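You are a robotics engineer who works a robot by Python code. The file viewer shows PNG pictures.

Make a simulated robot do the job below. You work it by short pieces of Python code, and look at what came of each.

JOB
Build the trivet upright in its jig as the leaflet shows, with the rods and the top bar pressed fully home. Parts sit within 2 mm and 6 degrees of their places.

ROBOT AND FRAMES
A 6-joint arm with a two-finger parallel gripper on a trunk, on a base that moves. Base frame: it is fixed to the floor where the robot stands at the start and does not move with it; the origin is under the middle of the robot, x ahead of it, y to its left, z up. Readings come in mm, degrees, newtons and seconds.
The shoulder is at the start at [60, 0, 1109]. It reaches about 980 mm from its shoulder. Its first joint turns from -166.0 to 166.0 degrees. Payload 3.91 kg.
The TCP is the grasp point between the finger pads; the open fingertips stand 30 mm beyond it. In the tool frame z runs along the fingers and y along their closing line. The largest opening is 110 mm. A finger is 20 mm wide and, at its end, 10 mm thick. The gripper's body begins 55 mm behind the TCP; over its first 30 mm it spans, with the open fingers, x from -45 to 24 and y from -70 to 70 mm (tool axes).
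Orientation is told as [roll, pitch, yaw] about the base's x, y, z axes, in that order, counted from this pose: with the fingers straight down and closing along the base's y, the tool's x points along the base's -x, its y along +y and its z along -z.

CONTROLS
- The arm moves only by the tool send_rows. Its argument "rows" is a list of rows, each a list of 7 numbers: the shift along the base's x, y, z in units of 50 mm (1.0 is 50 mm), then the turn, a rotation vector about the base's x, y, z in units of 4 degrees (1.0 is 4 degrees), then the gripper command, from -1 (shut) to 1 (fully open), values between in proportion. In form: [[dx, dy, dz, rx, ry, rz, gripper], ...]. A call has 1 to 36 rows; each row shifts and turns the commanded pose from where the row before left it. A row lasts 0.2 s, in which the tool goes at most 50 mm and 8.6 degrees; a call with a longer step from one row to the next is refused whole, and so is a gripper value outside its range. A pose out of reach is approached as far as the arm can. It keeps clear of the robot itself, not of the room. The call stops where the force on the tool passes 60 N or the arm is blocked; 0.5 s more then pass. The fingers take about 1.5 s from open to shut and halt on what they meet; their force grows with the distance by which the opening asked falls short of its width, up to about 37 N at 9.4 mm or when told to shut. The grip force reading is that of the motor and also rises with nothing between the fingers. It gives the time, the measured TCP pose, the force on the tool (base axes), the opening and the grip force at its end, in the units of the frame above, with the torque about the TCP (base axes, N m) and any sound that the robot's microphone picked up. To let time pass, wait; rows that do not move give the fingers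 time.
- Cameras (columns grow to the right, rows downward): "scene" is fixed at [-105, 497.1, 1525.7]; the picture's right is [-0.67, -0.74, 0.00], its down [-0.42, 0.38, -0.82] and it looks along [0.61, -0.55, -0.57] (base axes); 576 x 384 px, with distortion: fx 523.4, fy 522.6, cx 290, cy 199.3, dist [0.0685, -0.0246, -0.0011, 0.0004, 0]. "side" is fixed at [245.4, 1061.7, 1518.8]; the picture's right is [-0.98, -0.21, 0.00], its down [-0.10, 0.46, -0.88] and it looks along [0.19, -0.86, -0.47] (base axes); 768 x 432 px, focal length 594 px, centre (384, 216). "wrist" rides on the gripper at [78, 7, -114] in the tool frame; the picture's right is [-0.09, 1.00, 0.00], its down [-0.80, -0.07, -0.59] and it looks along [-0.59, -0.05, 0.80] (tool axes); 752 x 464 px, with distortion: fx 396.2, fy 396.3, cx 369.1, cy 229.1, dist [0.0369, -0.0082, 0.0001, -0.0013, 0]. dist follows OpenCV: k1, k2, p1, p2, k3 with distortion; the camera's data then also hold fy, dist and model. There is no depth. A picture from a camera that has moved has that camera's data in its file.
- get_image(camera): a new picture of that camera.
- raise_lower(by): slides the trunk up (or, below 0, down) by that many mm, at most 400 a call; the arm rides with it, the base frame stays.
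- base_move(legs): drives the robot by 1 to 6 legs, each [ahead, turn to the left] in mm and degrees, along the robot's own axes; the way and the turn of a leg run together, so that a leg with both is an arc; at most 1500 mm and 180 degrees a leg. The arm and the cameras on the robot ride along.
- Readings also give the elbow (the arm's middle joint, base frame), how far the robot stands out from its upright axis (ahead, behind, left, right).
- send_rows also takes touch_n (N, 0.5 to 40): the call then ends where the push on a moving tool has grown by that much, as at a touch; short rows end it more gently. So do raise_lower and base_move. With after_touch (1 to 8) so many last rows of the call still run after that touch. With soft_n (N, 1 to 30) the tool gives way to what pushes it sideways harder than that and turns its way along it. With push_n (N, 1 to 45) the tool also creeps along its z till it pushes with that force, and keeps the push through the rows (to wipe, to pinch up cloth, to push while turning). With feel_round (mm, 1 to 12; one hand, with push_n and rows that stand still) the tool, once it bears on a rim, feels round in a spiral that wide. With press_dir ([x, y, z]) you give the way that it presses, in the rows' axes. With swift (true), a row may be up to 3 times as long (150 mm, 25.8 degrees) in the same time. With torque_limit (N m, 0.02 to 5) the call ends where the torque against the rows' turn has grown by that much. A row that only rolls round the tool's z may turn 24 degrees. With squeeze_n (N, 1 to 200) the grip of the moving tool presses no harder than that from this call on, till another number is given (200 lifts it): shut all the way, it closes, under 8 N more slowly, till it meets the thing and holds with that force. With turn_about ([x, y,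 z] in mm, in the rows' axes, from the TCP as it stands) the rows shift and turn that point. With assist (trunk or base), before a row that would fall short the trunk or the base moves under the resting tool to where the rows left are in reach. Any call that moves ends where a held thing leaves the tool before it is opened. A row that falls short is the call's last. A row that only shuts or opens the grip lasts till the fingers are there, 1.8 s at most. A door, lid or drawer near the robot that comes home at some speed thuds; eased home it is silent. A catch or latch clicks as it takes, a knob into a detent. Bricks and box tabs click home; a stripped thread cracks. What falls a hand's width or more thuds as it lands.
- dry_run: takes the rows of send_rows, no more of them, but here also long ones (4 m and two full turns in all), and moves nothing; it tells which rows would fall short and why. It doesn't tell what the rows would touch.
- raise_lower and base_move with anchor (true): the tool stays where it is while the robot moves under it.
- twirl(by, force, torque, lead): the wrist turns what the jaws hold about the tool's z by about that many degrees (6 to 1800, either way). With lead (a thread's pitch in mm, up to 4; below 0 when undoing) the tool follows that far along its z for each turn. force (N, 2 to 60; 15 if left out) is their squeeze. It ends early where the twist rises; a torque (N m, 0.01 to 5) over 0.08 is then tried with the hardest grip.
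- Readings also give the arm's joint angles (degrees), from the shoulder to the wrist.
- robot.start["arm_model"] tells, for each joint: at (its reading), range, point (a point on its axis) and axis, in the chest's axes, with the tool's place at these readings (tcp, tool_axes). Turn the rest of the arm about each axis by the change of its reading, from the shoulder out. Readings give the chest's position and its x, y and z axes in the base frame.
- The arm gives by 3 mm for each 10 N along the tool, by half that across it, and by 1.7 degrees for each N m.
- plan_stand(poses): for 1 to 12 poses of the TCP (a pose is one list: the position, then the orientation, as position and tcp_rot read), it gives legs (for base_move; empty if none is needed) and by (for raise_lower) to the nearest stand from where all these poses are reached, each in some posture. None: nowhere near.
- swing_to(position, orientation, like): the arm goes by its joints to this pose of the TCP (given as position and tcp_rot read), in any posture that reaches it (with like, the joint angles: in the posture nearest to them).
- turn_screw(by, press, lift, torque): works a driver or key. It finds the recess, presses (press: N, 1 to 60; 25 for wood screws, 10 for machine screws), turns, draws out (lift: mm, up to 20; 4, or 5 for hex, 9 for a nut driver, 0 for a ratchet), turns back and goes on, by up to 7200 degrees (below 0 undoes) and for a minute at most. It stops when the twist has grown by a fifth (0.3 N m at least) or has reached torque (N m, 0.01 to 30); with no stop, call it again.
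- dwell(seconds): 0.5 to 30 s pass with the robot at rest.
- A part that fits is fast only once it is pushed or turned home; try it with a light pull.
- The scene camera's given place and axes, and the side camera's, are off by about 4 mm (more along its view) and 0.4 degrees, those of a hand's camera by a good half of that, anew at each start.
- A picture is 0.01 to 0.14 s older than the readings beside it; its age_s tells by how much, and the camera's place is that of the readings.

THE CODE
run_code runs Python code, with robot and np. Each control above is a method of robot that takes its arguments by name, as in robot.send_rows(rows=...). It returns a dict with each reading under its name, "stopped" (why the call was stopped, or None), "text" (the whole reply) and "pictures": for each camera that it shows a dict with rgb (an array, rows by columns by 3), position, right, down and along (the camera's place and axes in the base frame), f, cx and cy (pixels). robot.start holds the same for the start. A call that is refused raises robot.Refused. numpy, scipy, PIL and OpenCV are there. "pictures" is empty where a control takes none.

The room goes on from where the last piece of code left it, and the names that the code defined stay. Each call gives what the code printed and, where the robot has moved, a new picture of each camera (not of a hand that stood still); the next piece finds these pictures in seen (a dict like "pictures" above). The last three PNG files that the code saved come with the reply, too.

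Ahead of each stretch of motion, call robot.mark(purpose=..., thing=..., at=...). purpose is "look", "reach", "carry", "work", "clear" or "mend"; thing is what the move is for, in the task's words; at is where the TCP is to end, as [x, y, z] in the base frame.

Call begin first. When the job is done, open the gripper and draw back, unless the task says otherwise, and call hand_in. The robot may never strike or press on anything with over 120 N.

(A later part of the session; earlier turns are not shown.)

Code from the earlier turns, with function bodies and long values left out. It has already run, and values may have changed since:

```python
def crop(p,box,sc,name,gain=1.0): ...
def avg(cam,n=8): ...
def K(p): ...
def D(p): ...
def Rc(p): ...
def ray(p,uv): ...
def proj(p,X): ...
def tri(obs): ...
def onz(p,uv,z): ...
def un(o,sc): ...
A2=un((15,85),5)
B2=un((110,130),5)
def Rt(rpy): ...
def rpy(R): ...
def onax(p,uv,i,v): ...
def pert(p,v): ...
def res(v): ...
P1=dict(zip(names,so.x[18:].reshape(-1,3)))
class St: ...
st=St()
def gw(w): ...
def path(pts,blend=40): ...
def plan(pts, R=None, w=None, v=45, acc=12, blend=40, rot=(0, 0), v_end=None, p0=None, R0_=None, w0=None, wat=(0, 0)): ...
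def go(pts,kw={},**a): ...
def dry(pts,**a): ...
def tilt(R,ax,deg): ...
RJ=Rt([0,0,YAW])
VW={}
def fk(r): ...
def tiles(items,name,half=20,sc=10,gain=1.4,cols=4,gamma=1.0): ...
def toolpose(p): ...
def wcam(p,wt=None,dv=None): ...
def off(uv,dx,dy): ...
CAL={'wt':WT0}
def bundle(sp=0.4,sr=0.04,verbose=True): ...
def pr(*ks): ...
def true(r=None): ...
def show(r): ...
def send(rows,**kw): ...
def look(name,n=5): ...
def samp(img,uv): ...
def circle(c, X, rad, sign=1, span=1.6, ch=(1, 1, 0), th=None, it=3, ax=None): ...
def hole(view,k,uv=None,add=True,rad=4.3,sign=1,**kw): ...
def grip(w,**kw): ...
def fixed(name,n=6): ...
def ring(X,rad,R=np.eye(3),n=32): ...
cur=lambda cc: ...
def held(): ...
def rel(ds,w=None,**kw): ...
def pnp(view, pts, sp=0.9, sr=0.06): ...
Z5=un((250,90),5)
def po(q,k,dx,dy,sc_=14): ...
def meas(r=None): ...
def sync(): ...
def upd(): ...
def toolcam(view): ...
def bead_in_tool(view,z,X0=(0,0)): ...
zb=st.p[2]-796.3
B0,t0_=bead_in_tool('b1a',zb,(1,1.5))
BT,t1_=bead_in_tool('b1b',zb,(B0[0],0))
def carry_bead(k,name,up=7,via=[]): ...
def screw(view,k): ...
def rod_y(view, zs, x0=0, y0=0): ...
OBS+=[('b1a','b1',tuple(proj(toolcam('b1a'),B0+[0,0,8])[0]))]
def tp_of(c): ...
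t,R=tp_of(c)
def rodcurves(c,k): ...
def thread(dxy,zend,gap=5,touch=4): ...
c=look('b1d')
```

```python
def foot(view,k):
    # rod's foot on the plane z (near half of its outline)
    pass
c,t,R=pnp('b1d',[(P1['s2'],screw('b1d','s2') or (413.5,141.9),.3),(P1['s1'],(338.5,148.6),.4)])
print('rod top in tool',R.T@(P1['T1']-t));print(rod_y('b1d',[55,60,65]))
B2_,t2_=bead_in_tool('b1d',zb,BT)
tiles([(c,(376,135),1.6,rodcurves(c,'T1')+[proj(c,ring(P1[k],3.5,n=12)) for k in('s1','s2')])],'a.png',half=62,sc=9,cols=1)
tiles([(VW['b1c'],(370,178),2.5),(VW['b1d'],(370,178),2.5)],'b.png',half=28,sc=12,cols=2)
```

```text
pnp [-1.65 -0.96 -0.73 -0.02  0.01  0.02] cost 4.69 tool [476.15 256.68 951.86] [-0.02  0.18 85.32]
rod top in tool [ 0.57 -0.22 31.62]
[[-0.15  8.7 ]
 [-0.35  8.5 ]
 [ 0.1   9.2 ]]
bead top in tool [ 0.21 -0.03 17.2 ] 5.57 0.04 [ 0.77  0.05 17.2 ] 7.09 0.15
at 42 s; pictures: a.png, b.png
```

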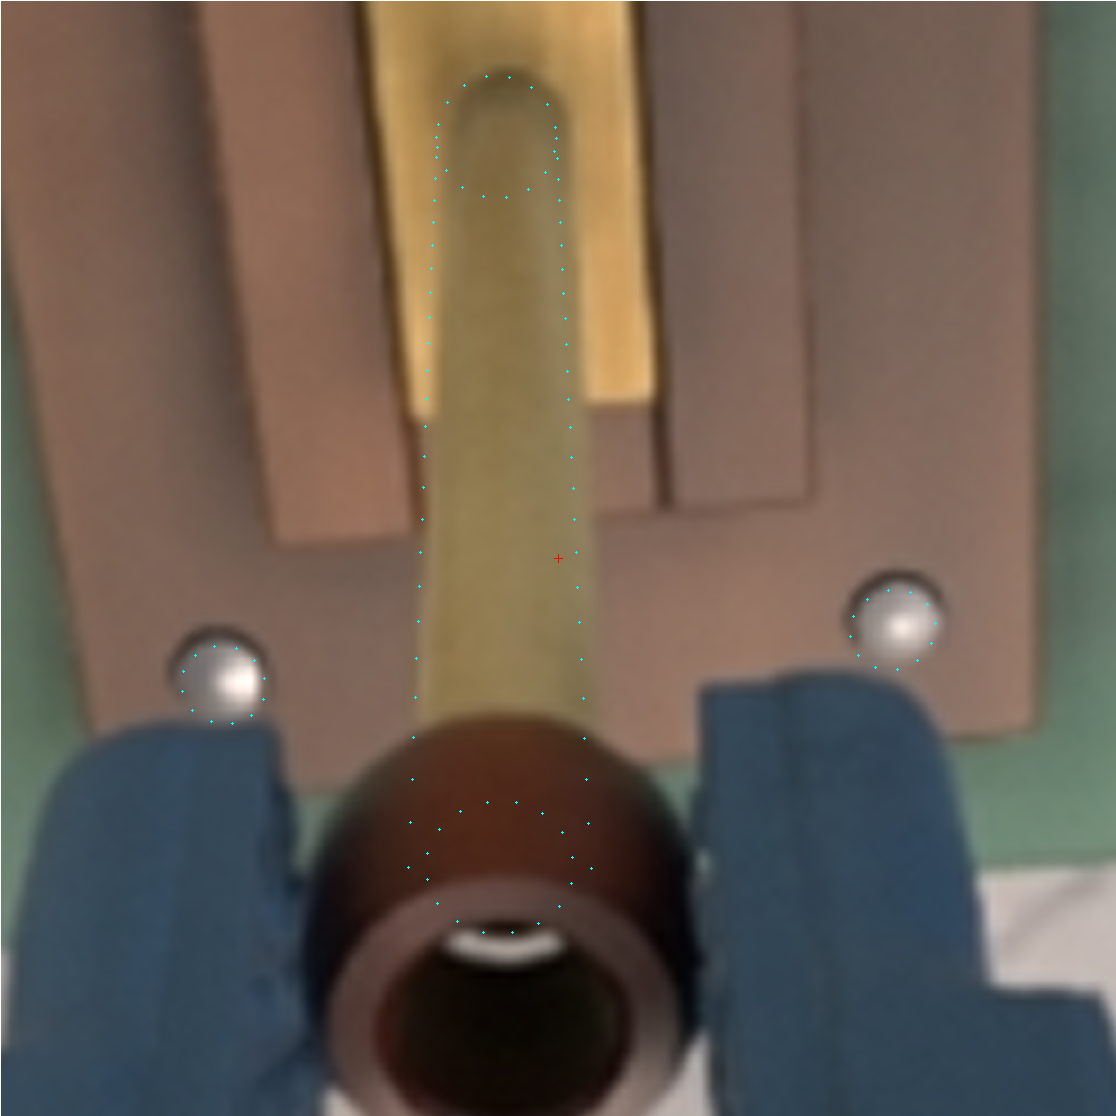

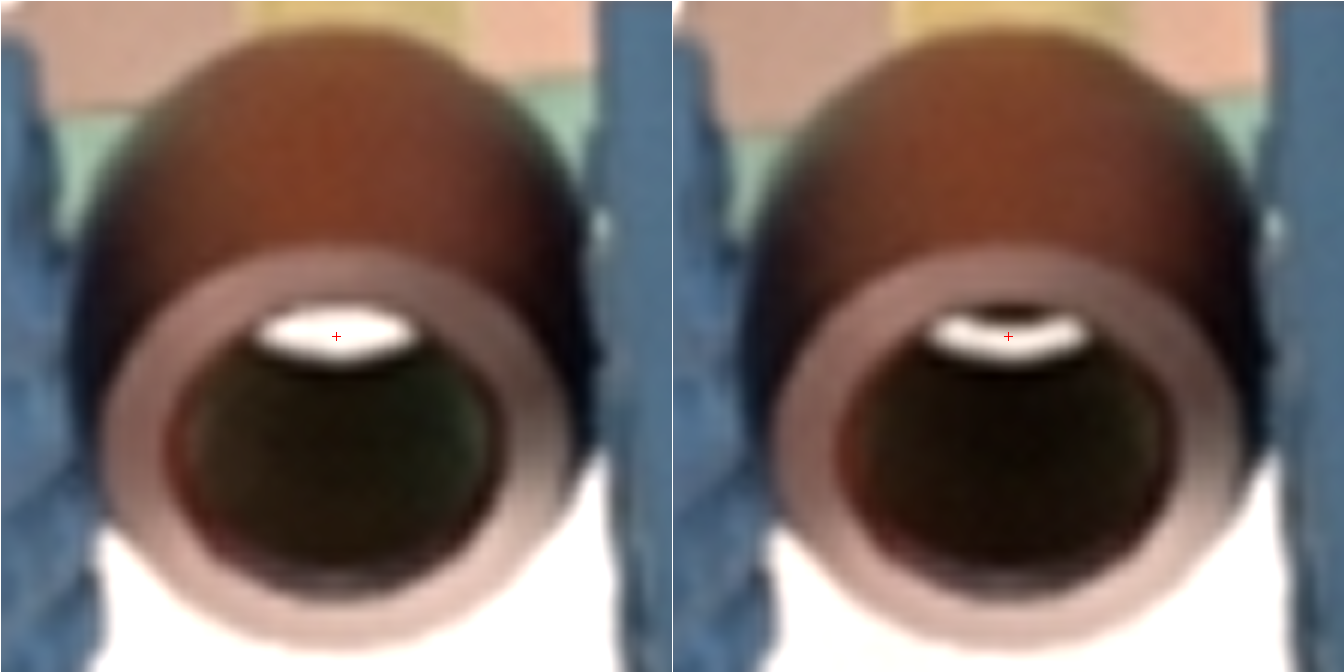

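```python
tot=st.p[2]-871
ds=[[-0.1,-0.8,0],[0,0,-1.5],[0,0,-2],[0,0,-3]];rem=tot-6.5;n=int(np.ceil(rem/4.9))
r=rel(ds+[[0,0,-rem/n]]*n,touch_n=7)
c=look('b1e');crop(c,(300,90,440,290),5,'a.png',2)
```

```text
t 46.9 true [477.33 256.77 870.44] [ 0.06  0.11 85.37] cmd [476.98 257.03 871.  ] | read [475.5, 256.2, 870.7] [-0.1, 0.1, 85.3] F [0.7, 0.3, -0.6] T [-0.01, -0.01, -0.01] w 17.1 gf 17.6 stop None {}
b1e tool [477.33 256.77 870.44] [ 0.06  0.11 85.37]
at 47 s; pictures: scene, wrist, side, a.png
```

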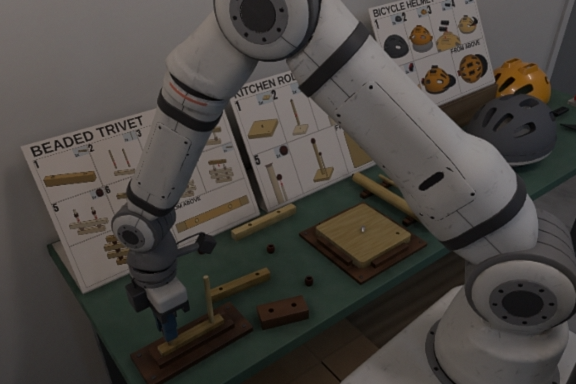

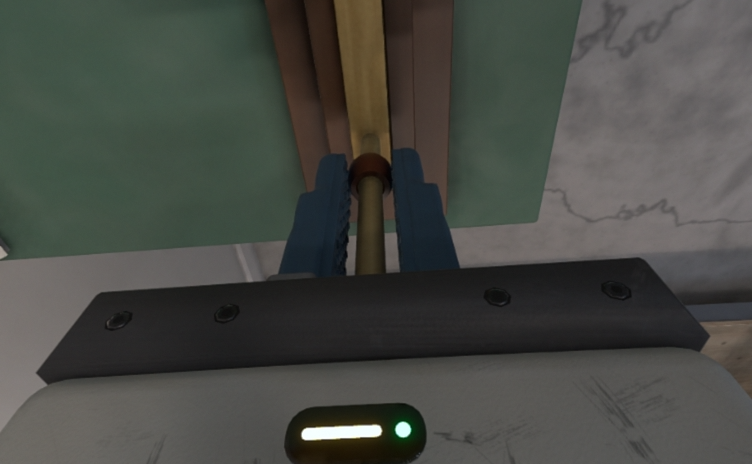

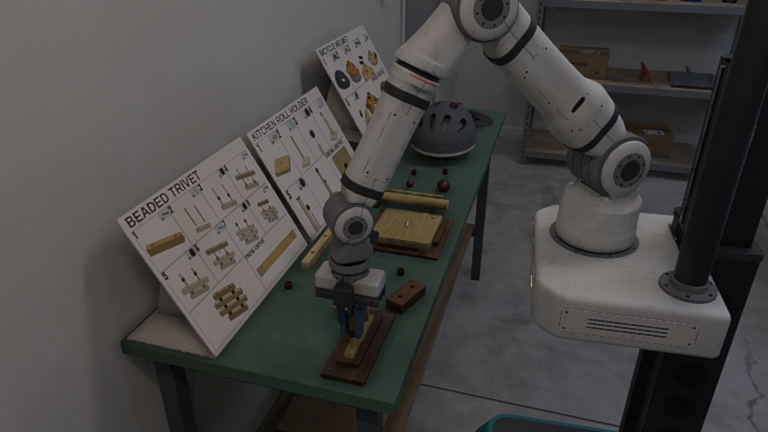

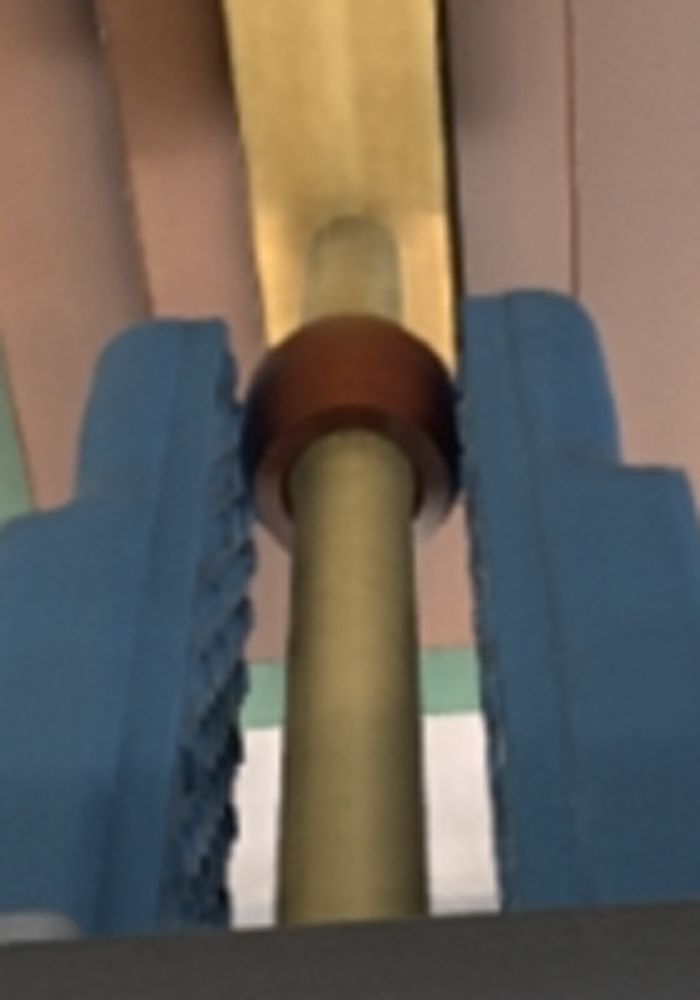

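```python
cs=CAL['cs']
for k,a,b in(('bl',A2(340,1043),B2(528,1138)),('br',A2(1224,645),B2(987,572))):print(k,tri([(cs['SC'],a),(cs['SD'],b)]))
pr('b2','L1a','L1b')
robot.mark(purpose='clear',thing='first bead',at=[476,256,964])
grip(30);upd()
go([476.3,256.0,964],v=36,acc=12)
c=look('t1');crop(c,(300,50,440,200),7,'a.png',1.4)
```

```text
bl (array([723.54, 306.46, 782.87]), [0.1, 0.1])
br (array([ 689.01, -111.98,  786.03]), [0.2, 0.2])
b2 [672.08  63.94 788.44] [0.74 0.55 1.06]
L1a [657.7  -58.41 799.79] [0.93 0.87 1.04]
L1b [ 651.41 -138.2   799.79] [0.95 0.88 1.04]
t 47.4 true [477.61 256.84 870.12] [ 0.08  0.13 85.36] cmd [476.98 257.03 871.  ] | read [475.8, 256.3, 870.4] [-0.1, 0.1, 85.3] F [-0.2, 0.0, 0.2] T [0.0, 0.03, -0.01] w 30.2 gf 0.2 stop None {'mean force': [-0.61, -0.26, -0.05]}
t 49.0 true [476.4  255.95 962.92] [-0.01  0.06 85.35] cmd [476.3 256.  964. ] | read [474.9, 254.2, 963.2] [-0.1, 0.1, 85.3] F [-0.1, 1.1, -1.0] T [-0.02, -0.04, 0.01] w 30.2 gf 0.0 stop None {}
t1 tool [476.4  255.95 962.92] [-0.01  0.06 85.35]
at 49 s; pictures: scene, wrist, side, a.png
```

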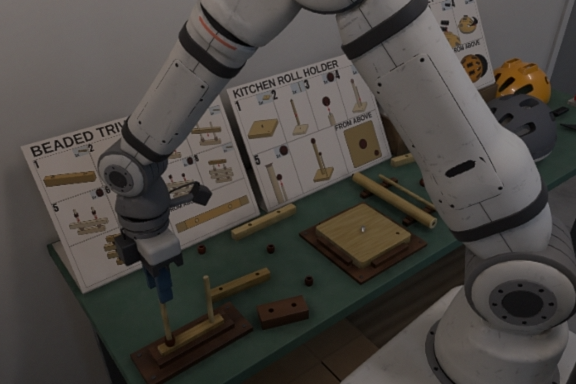

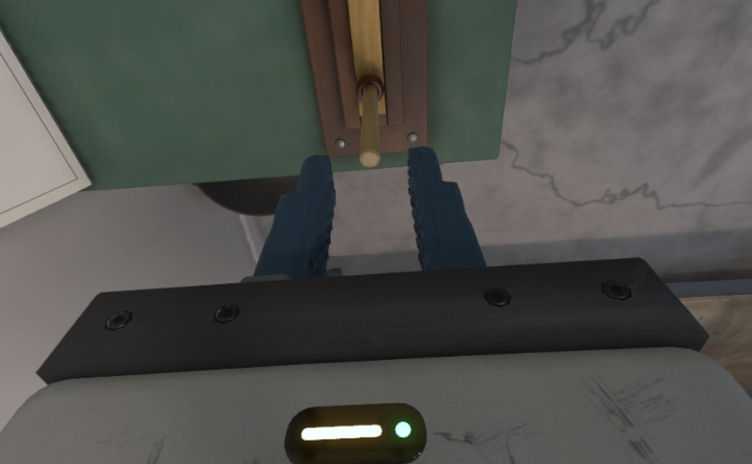

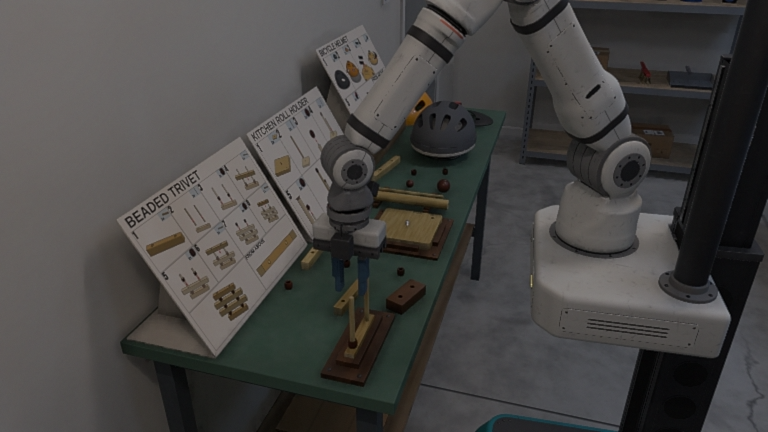

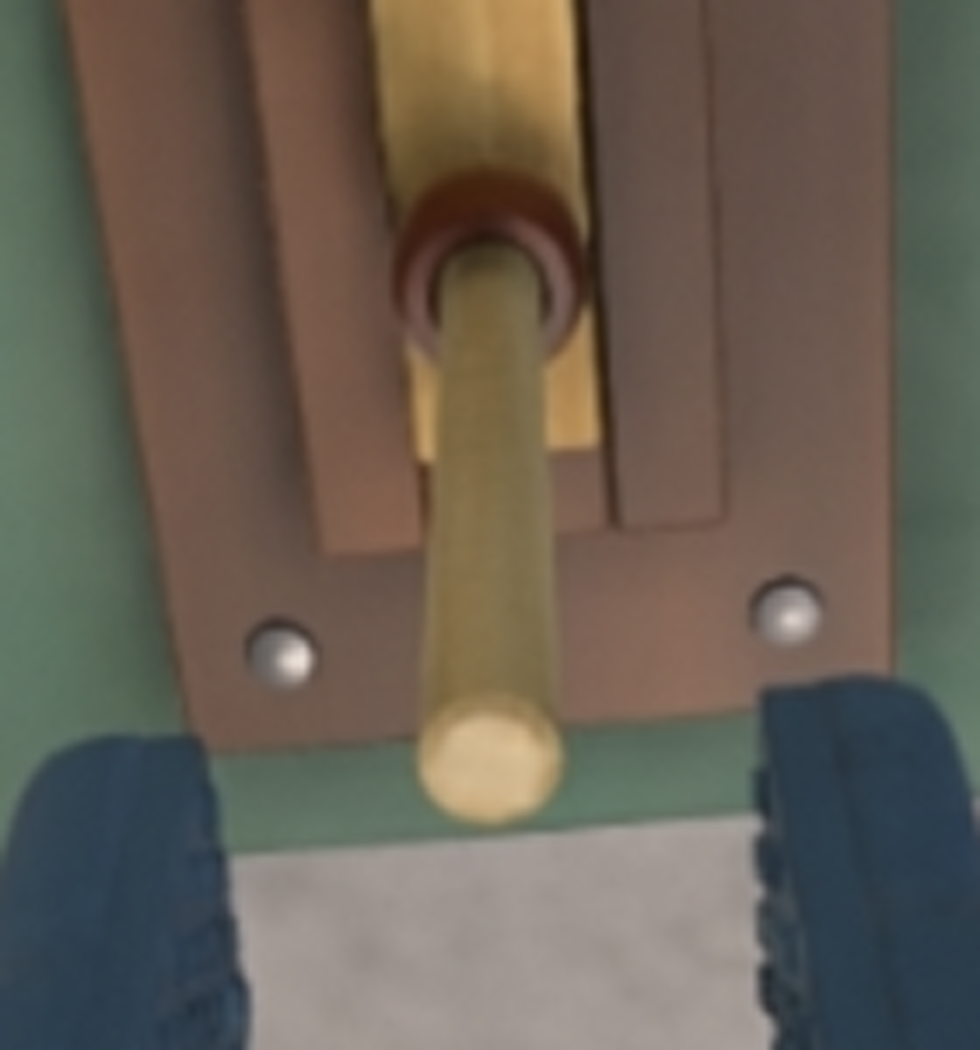

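```python
Z7=un((300,50),7)
OBS+=[('t1','T1',Z7(490,767)),('t1','s1',Z7(284,657)),('t1','s2',Z7(788,613))]
upd();b=P1['b2'];robot.mark(purpose='reach',thing='second bead',at=[float(b[0]),float(b[1]),813])
go([[b[0]-.8,b[1],945],[b[0]-.8,b[1],813.7]],v=45,acc=12,v_end=8,blend=80)
c=look('b2a');upd();zb=st.p[2]-796.3
B0,t0_=bead_in_tool('b2a',zb,(0,0));tiles([t0_],'a.png',half=60,sc=6,cols=1)
bundle(sp=0.8,sr=0.07,verbose=False);pr('T1','T2')
```

```text
t 52.1 true [669.93  60.62 812.39] [ 0.05  0.15 85.46] cmd [671.28  63.94 813.7 ] | read [669.0, 60.7, 810.9] [-0.1, 0.1, 85.3] F [-0.4, 0.8, -0.2] T [-0.02, -0.01, -0.02] w 30.2 gf 0.0 stop None {}
b2a tool [669.93  60.62 812.39] [ 0.05  0.15 85.46]
bead top in tool [-2.68 -1.68 16.97] 5.55 0.03 [-2.62 -1.7  16.97] 7.54 0.03
cost 43.1 dof 150 wrist [-0.16  0.8  -0.91  0.04 -0.09 -0.11] +- [0.23 0.43 0.68 0.11 0.07 0.04] grip [  9.64  29.77   0.7   22.63 -63.67  25.41  46.35] cam [  77.92    6.84 -115.21]
T1 [476.57 256.03 920.29] [0.37 0.51 0.9 ]
T2 [470.1  176.19 920.31] [0.39 0.51 0.92]
at 52 s; pictures: scene, wrist, side, a.png
```

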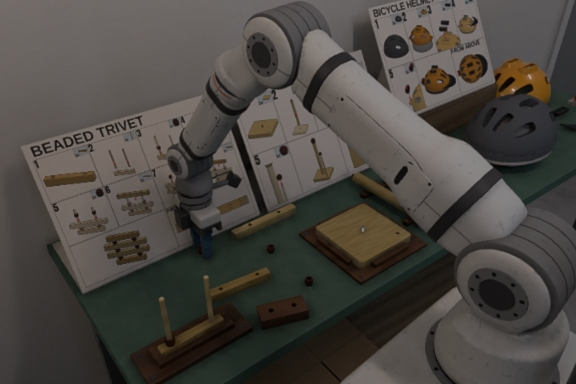

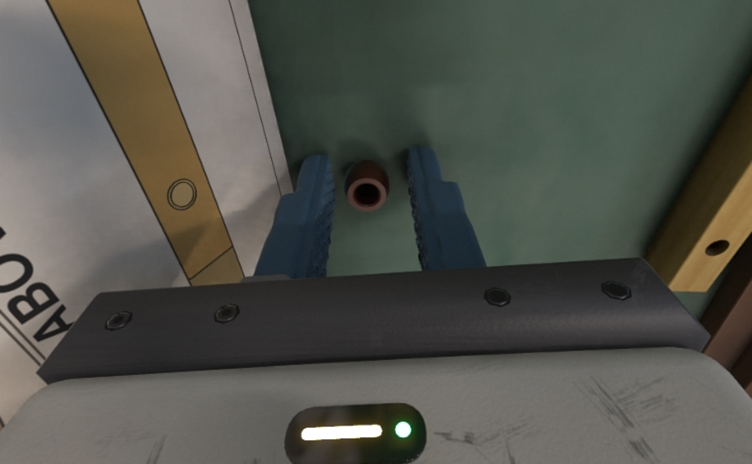

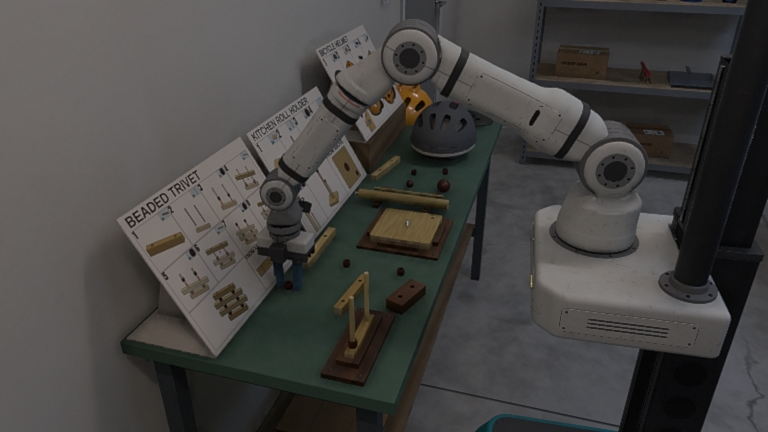

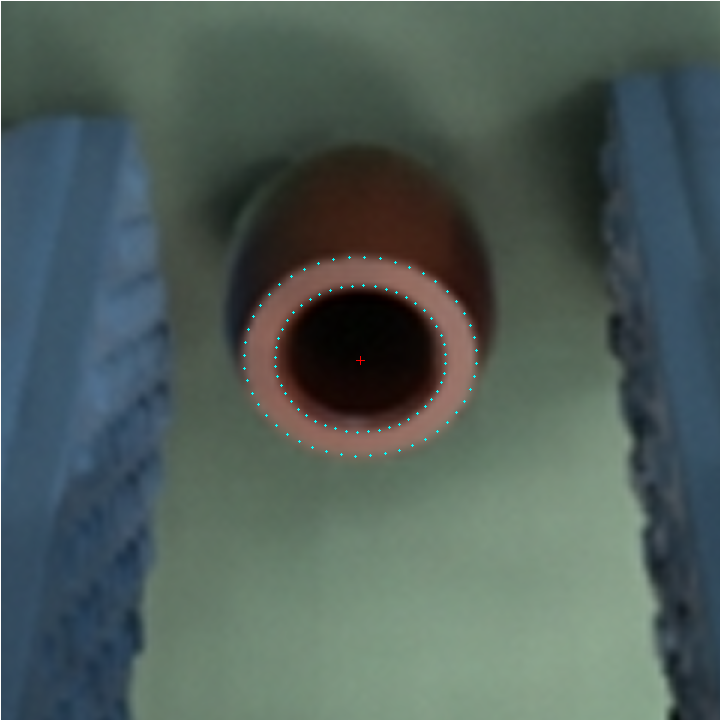

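```python
hole('b2a','top1',uv=(717,247));OBS+=[('b2a','b2',tuple(proj(toolcam('b2a'),B0+[0,0,8])[0]))]
bundle(sp=0.8,sr=0.07,verbose=False);t,R=tp_of(CAL['cs']['b2a']);zb=t[2]-P1['b2'][2]-8;print(t,zb,P1['b2'])
def bead_in_tool(view,z,X0=(0,0)):
    q=toolcam(view)
    X,r1,e,cur=circle(q,[X0[0],X0[1],z],5.5,1,span=2.5,ch=(1,1,1),it=5)
    print('bead top in tool',X,round(r1,2),round(e,2));return X+[.1,0,0],(q,proj(q,X)[0],2,[cur])
def jigpose(view,k,manual={}):
    pts=[]
    for sname in('s1','s2','s3','s4'):
        u0=proj(wcam(VW[view]),P1[sname])[0]
        uv=manual.get(sname) or (screw(view,sname) if (0<u0[0]<752 and 8<u0[1]<262) else None)
        if uv:pts.append((P1[sname],uv,.3));print(sname,np.round(uv,1))
    if not pts: c=wcam(VW[view]);t,R=tp_of(c)
    else: c,t,R=pnp(view,pts)
    print('rod top in tool',R.T@(P1[k]-t),'rod_y',rod_y(view,[56,60,64]).tolist())
    tiles([(c,(376,130),1.6,rodcurves(c,k)+[proj(c,ring(P1[q],3.5,n=12)) for q in('s1','s2')])],'a.png',half=75,sc=8,cols=1)
    return c,t,R
r=grip(12.5)
c=look('b2b');BT,t1_=bead_in_tool('b2b',zb,(B0[0],0))
if r['grip_width']>14:
    carry_bead('T2','second bead',up=9)
    look('b2c');bead_in_tool('b2c',zb,BT);c,t,R=jigpose('b2c','T2')
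```

```text
b2a top1 [535.42 108.85 799.82] r 4.27 e 0.03
cost 44.8 dof 154 wrist [-0.04  0.91 -0.91  0.08 -0.13 -0.1 ] +- [0.21 0.42 0.68 0.11 0.07 0.04] grip [  9.63  29.77   0.71  22.23 -63.38  25.56  46.64] cam [  77.81    6.94 -115.27]
[670.44  61.71 812.3 ] 15.927654375765087 [672.19  63.58 788.38]
t 52.8 true [671.09  62.24 813.04] [-0.03  0.12 85.38] cmd [670.85  63.22 813.27] | read [669.0, 61.6, 811.7] [-0.1, 0.1, 85.3] F [-0.8, 0.6, -0.4] T [0.0, 0.0, 0.01] w 16.7 gf 18.3 stop None {'mean force': [0.22, -0.06, 0.1]}
b2b tool [671.09  62.24 813.04] [-0.03  0.12 85.38]
bead top in tool [-1.79 -0.01 15.93] 5.47 0.03
t 56.1 true [468.93 172.6  961.71] [ 0.07  0.2  85.42] cmd [469.88 174.4  961.34] | read [467.2, 171.8, 961.3] [-0.1, 0.1, 85.3] F [0.3, -0.5, 0.4] T [0.01, 0.0, -0.01] w 16.7 gf 18.1 stop None {}
b2c tool [468.93 172.6  961.71] [ 0.07  0.2  85.42]
bead top in tool [-1.72  0.   15.93] 5.51 0.03
rod top in tool [-3.71 -0.86 41.29] rod_y [[2.500000000000001, 9.200000000000001], [2.6000000000000005, 9.200000000000001], [2.7000000000000006, 9.2]]
at 56 s; pictures: scene, wrist, side, a.png
```

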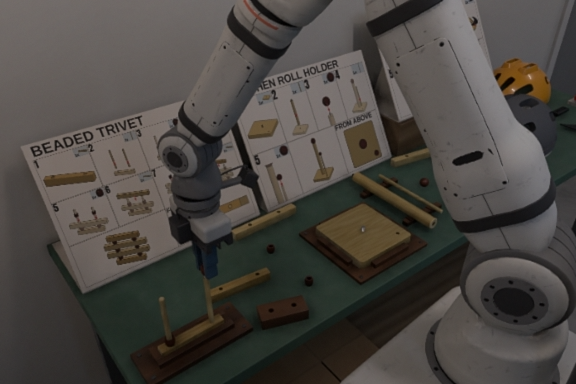

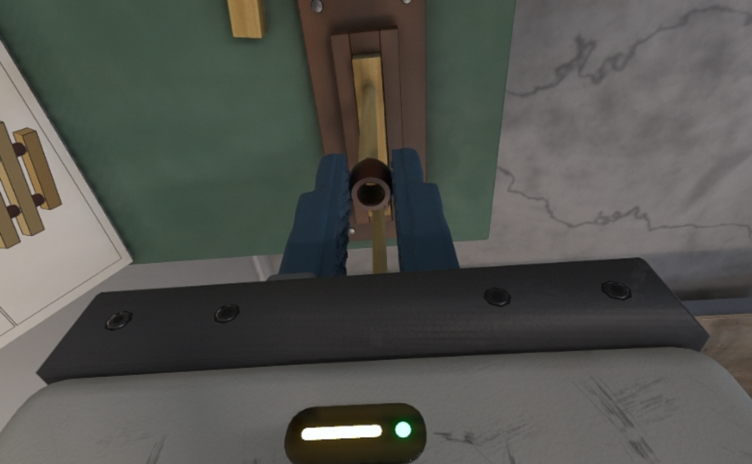

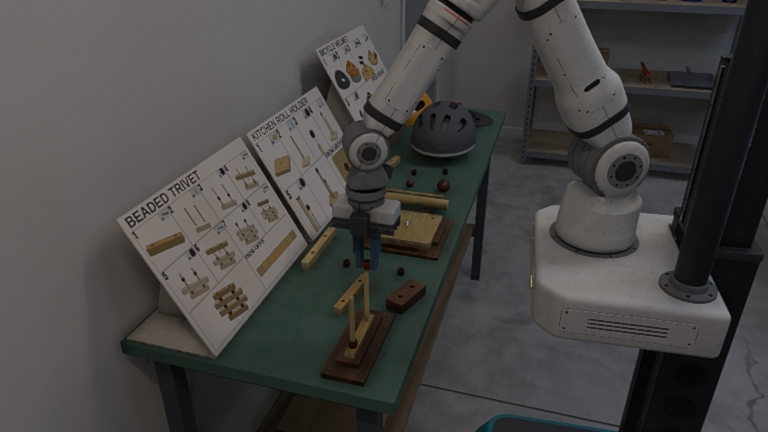

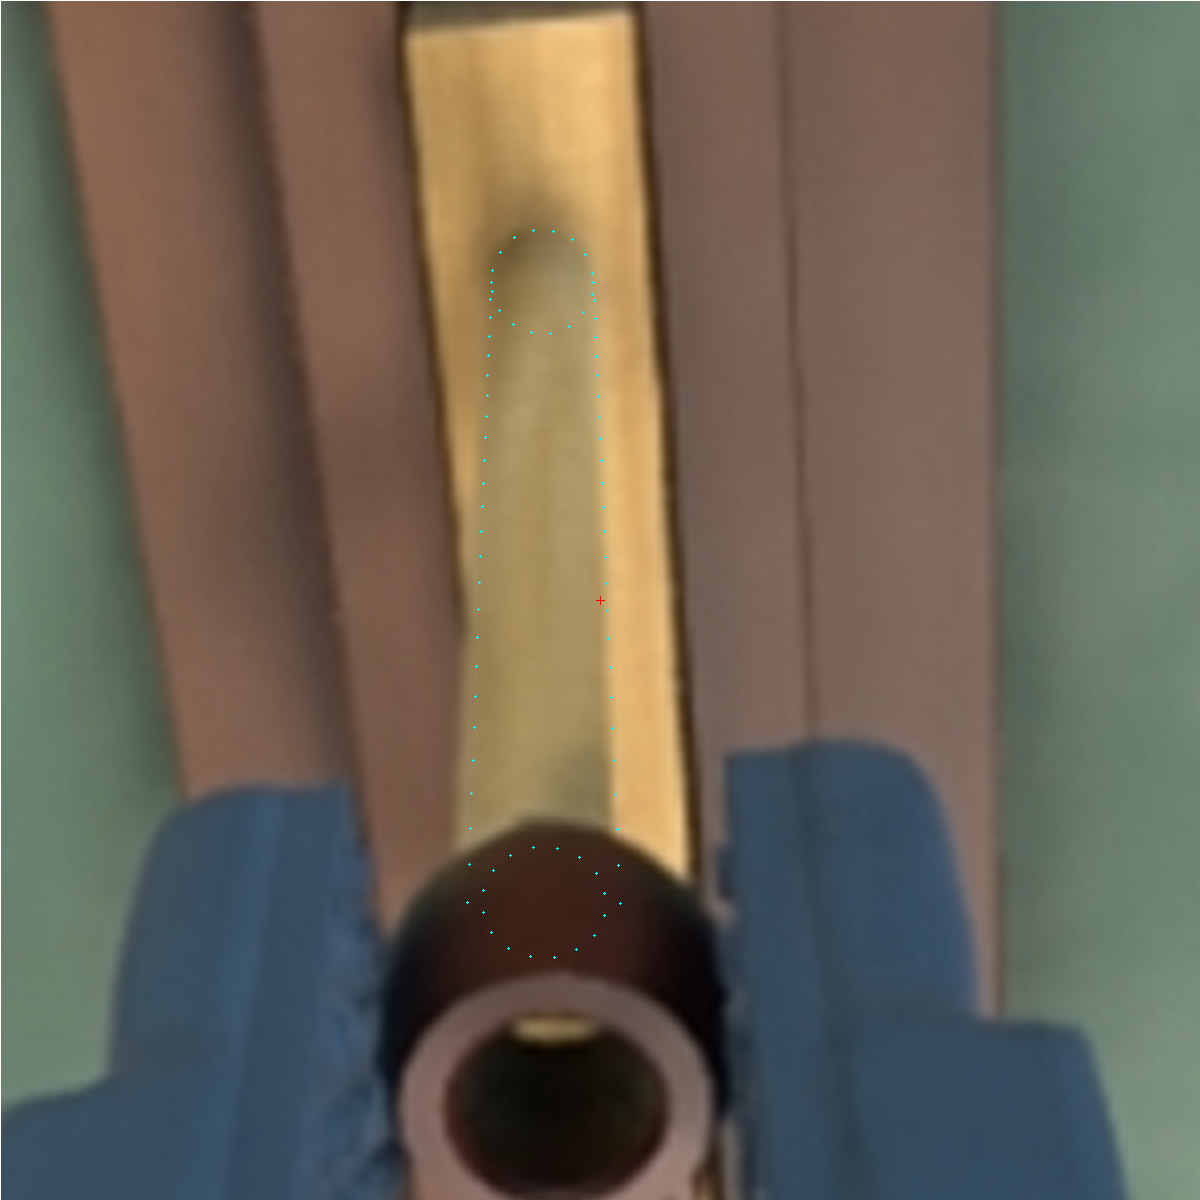

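```python
def thread(dxy,zend,gap=9,touch=7):
    tot=st.p[2]-zend;a=(gap-1.5)/2
    ds=[[dxy[0]*.7,dxy[1]*.7,-a],[dxy[0]*.3,dxy[1]*.3,-a],[0,0,-2],[0,0,-2],[0,0,-2.5],[0,0,-3.5]];rem=tot+sum(d[2] for d in ds);n=int(np.ceil(rem/4.9))
    return rel(ds+[[0,0,-rem/n]]*n,touch_n=touch)
r=thread((1.2,1.6),871)
c=look('b2d');crop(c,(300,40,440,290),5,'a.png',2)
```

```text
t 60.7 true [471.14 174.94 870.41] [ 0.23  0.19 85.41] cmd [471.08 176.   871.  ] | read [469.9, 174.6, 869.0] [0.0, 0.2, 85.3] F [0.0, 0.0, 1.2] T [0.01, -0.01, 0.0] w 16.7 gf 18.2 stop None {}
b2d tool [471.14 174.94 870.41] [ 0.23  0.19 85.41]
at 61 s; pictures: scene, wrist, side, a.png
```

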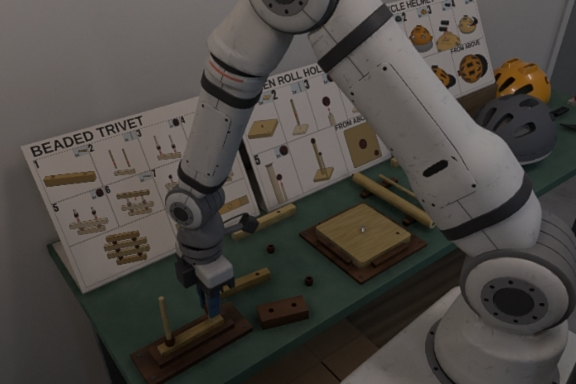

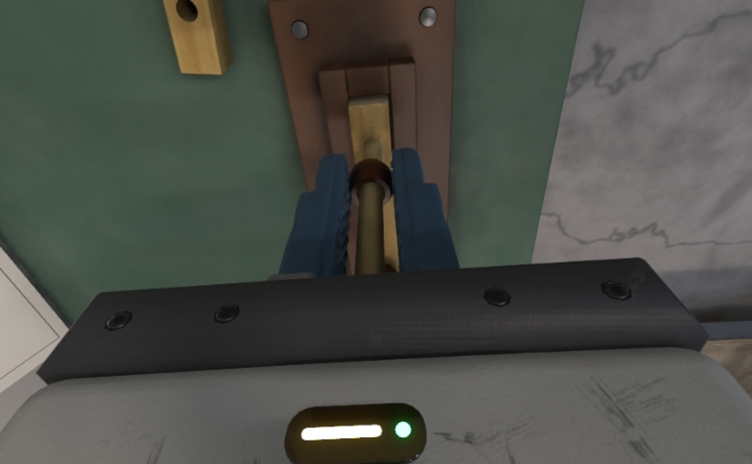

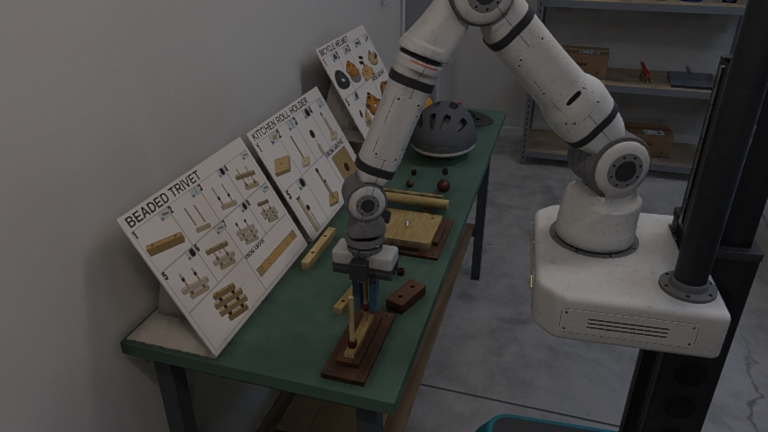

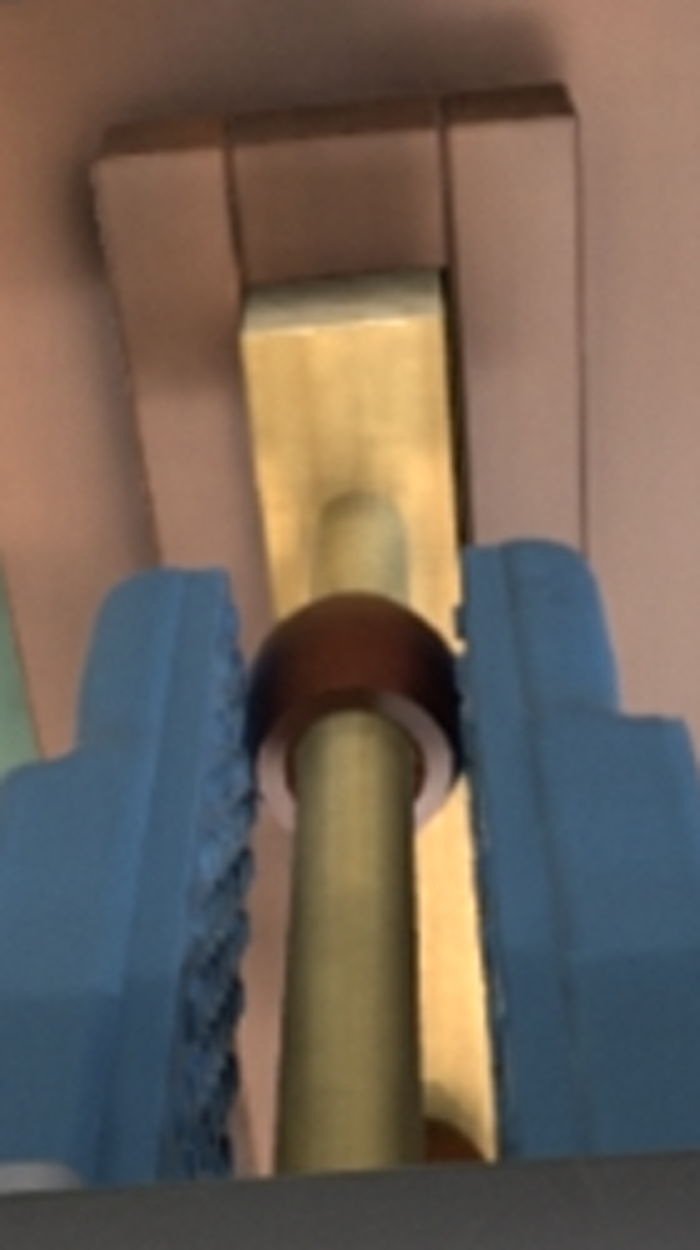

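```python
robot.mark(purpose='clear',thing='second bead',at=[470,176,965])
grip(32);upd()
m=(P1['L1a']+P1['L1b'])/2
robot.mark(purpose='reach',thing='first long bar',at=[float(m[0]),float(m[1]),815])
go([[470.3,175.8,985],[m[0],m[1]+.7,945],[m[0],m[1]+.7,815.5]],v=45,acc=12,v_end=8,blend=[30,80])
c=look('L1a');upd()
T=[hole('L1a','L1b',rad=4.8,span=3,it=5),hole('L1a','L1a',rad=4.8,span=3,it=5)]
tiles(T,'a.png',half=25,sc=12,cols=2)
sc=fixed('scene');sd=fixed('side')
tiles([(q,proj(q,P1[k])[0],1.6,[proj(q,ring(P1[k],3.4,n=12))]) for k in('T1','T2') for q in(sd,sc)]+[(q,proj(q,P1[k]+[0,0,8])[0],2.2,[proj(q,ring(P1[k]+[0,0,16],7.4,n=16))]) for k in('h1','h2') for q in(sd,sc)],'b.png',half=12,sc=14,cols=4)
```

```text
t 61.5 true [471.25 175.05 870.22] [ 0.22  0.19 85.41] cmd [471.08 176.   871.  ] | read [470.0, 174.6, 868.8] [0.0, 0.2, 85.3] F [0.2, -0.7, -0.5] T [0.02, -0.01, 0.02] w 31.7 gf 0.1 stop None {'mean force': [-0.26, 0.26, 0.03]}
t 65.2 true [656.59 -97.42 816.51] [ 0.06  0.21 85.4 ] cmd [654.39 -97.75 815.5 ] | read [654.7, -97.8, 815.2] [0.0, 0.2, 85.3] F [0.1, -0.7, -0.7] T [-0.02, -0.01, 0.03] w 31.7 gf 0.1 stop None {}
L1a tool [656.59 -97.42 816.51] [ 0.06  0.21 85.4 ]
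L1a L1b [ 650.88 -137.81  799.98] r 4.85 e 0.03
L1a L1a [657.29 -57.57 799.98] r 4.86 e 0.06
at 65 s; pictures: scene, wrist, side, a.png, b.png
```

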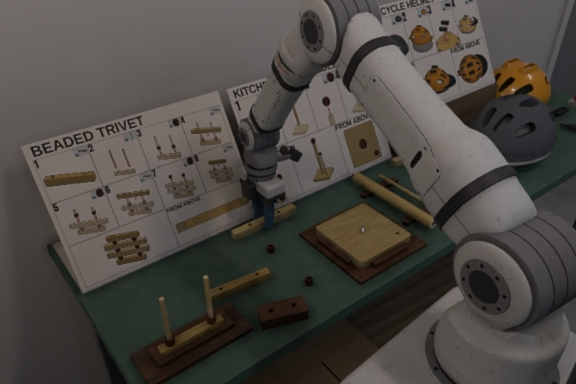

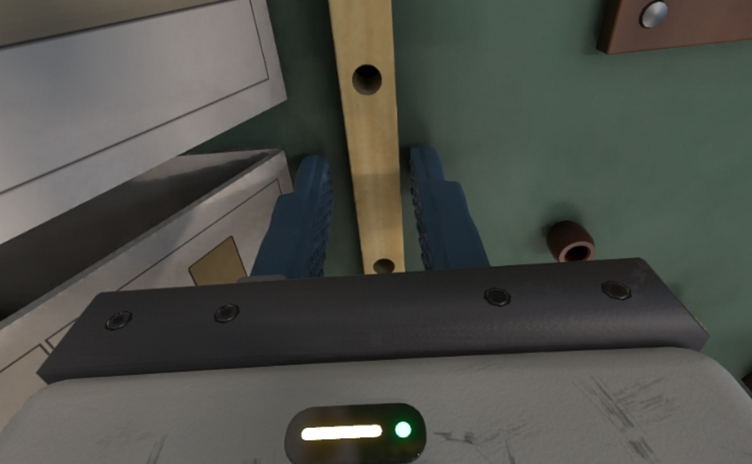

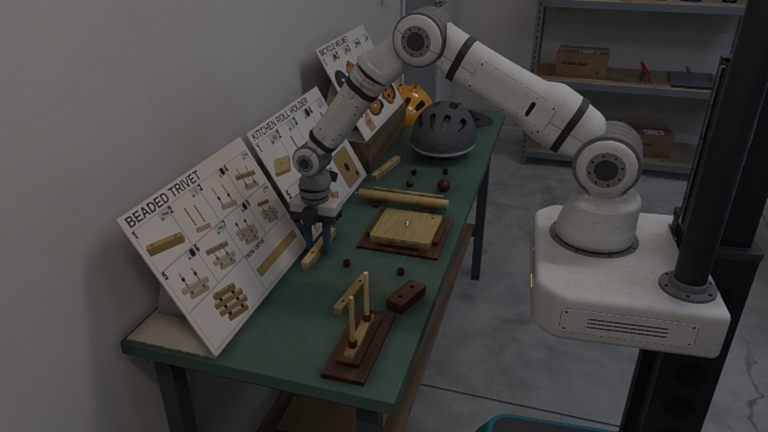

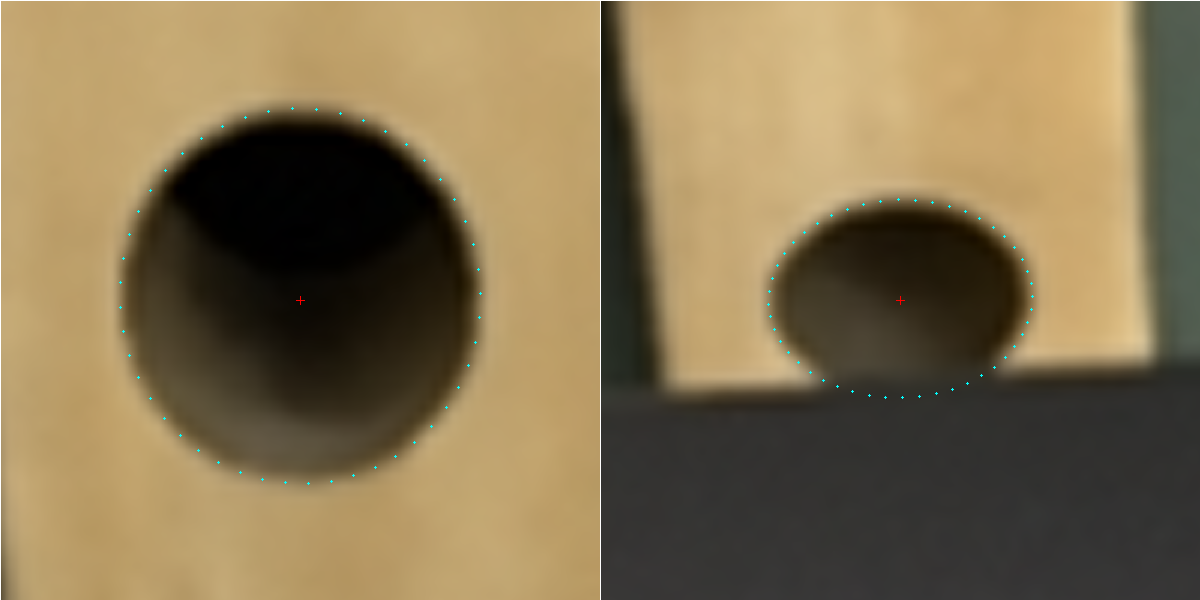

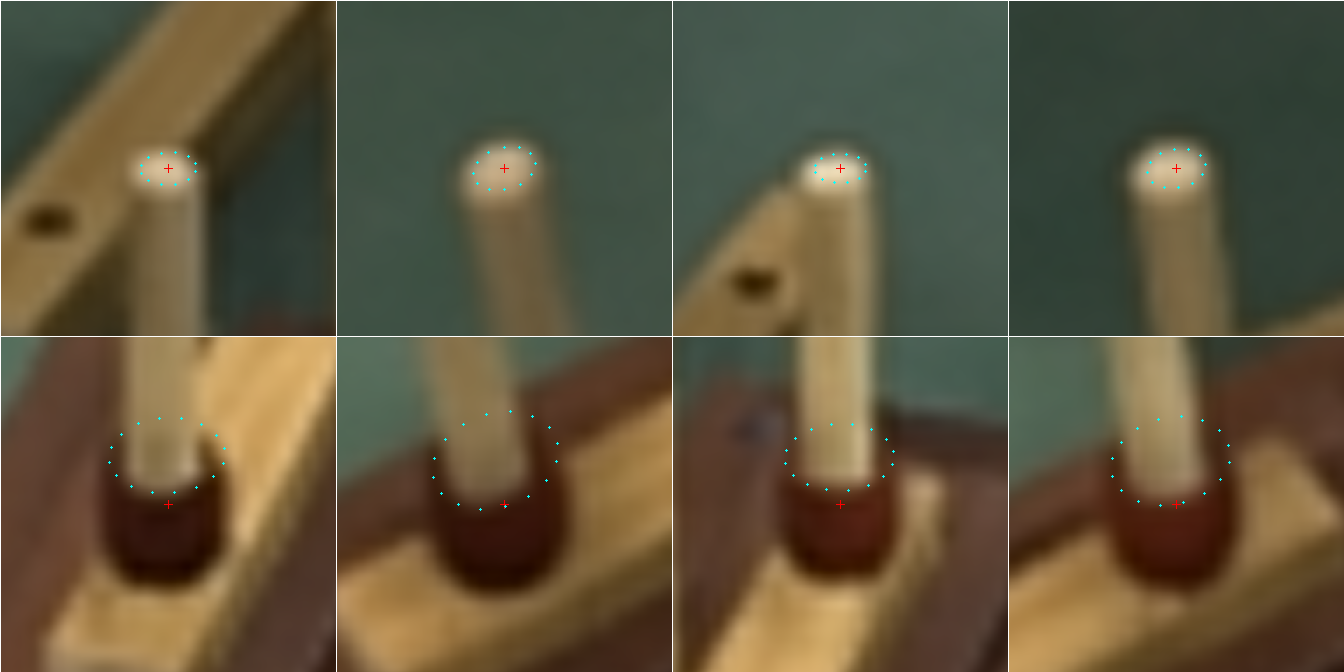

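```python
OBS+=[('L1a','k2',screw('L1a','k2') or (654,15)),('L1a','b3',(570.7,242.2))]
bundle(sp=0.8,sr=0.07,verbose=False);pr('T1','T2','L1a','L1b','b3');t,R=tp_of(CAL['cs']['L1a']);print(t)
r=send([[-1.8/50,0,-1/50,0,0,0,gw(26)],[0,0,0,0,0,0,-1]])
def bar_in_tool(view,z,rad=4.85,x0=0):
    q=toolcam(view)
    Xa,ra,ea,ca=circle(q,[40+x0,0,z],rad,1,span=3,it=5);Xb,rb,eb,cb=circle(q,[Xa[0]-80,0,z],rad,1,span=3,it=5,th=np.linspace(-120,120,40))
    k=80/np.linalg.norm(Xa-Xb);o=q['position'];print('holes',Xa,ra,Xb,rb,'scaled',o+(Xa-o)*k,o+(Xb-o)*k)
    return o+(Xa-o)*k,o+(Xb-o)*k,[(q,proj(q,Xa)[0],1.5,[ca]),(q,proj(q,Xb)[0],1.5,[cb])]
look('L1b');Ha,Hb,T=bar_in_tool('L1b',15)
d=P1['T1']-P1['T2'];yawJ=np.degrees(np.arctan2(d[1],d[0]));e=Ha-Hb;print('rod line',yawJ,'bar in tool',np.degrees(np.arctan2(e[1],e[0])))
if r['grip_width']>15:
    tg=(P1['T1']+P1['T2'])/2+[0.3,0,9]-RJ@((Ha+Hb)/2+[0,0,20])
    robot.mark(purpose='carry',thing='first long bar',at=[float(tg[0]),float(tg[1]),863])
    go([[st.p[0]-6,st.p[1],tg[2]+20],tg+[0,0,24],tg],R=RJ,v=45,acc=10,v_end=6,blend=[70,22])
    c=look('L1c');Ha,Hb,T2_=bar_in_tool('L1c',15);tiles(T+T2_,'a.png',half=22,sc=8)
    sc=fixed('scene');sd=fixed('side');mid=(P1['T1']+P1['T2'])/2;tiles([(q,proj(q,mid)[0],1.8) for q in(sc,sd)],'b.png',half=55,sc=7,cols=2)
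```

```text
cost 30106.8 dof 162 wrist [-2.64 14.18  7.01  5.05  0.74  0.26] +- [0.18 0.41 0.65 0.1  0.06 0.03] grip [  8.89  29.2   -0.77  32.46 -83.25  15.13  27.63] cam [  62.73    2.98 -116.8 ]
T1 [474.99 263.4  895.78] [0.36 0.43 0.85]
T2 [469.76 184.15 895.56] [0.38 0.44 0.87]
L1a [631.25 -30.51 799.22] [0.48 0.52 0.87]
L1b [ 622.19 -122.51  793.12] [0.48 0.51 0.88]
b3 [520.73  -8.11 788.56] [0.46 0.54 0.88]
[630.21 -97.84 869.25]
t 66.3 true [654.88 -96.99 814.57] [ 0.04  0.09 85.37] cmd [652.95 -97.6  814.67] | read [653.6, -97.8, 813.0] [0.0, 0.2, 85.3] F [0.4, -0.1, 0.9] T [0.0, 0.0, -0.02] w 17.0 gf 37.0 stop None {}
L1b tool [654.88 -96.99 814.57] [ 0.04  0.09 85.37]
holes [37.11 -0.58 15.  ] 4.740378709389965 [-43.18   1.86  15.  ] 5.059390815315311 scaled [37.22 -0.56 14.45] [-42.74   1.87  14.45]
rod line 86.22717199533167 bar in tool -1.7386181996124752
t 70.1 true [474.63 220.31 948.89] [-0.15  0.02 85.39] cmd [473.1  220.97 939.12] | read [473.1, 218.9, 948.8] [-0.2, -0.1, 85.2] F [0.7, -3.6, 27.8] T [-0.05, 0.12, 0.0] w 17.1 gf 36.9 stop None {}
L1c tool [474.63 220.31 948.89] [-0.15  0.02 85.39]
holes [36.35 -1.07 15.  ] 4.917293739283352 [-40.99  -0.59  15.  ] 4.862023434976187 scaled [35.44 -1.21 19.53] [-44.56  -0.71  19.53]
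at 70 s; pictures: scene, wrist, side, a.png, b.png
```

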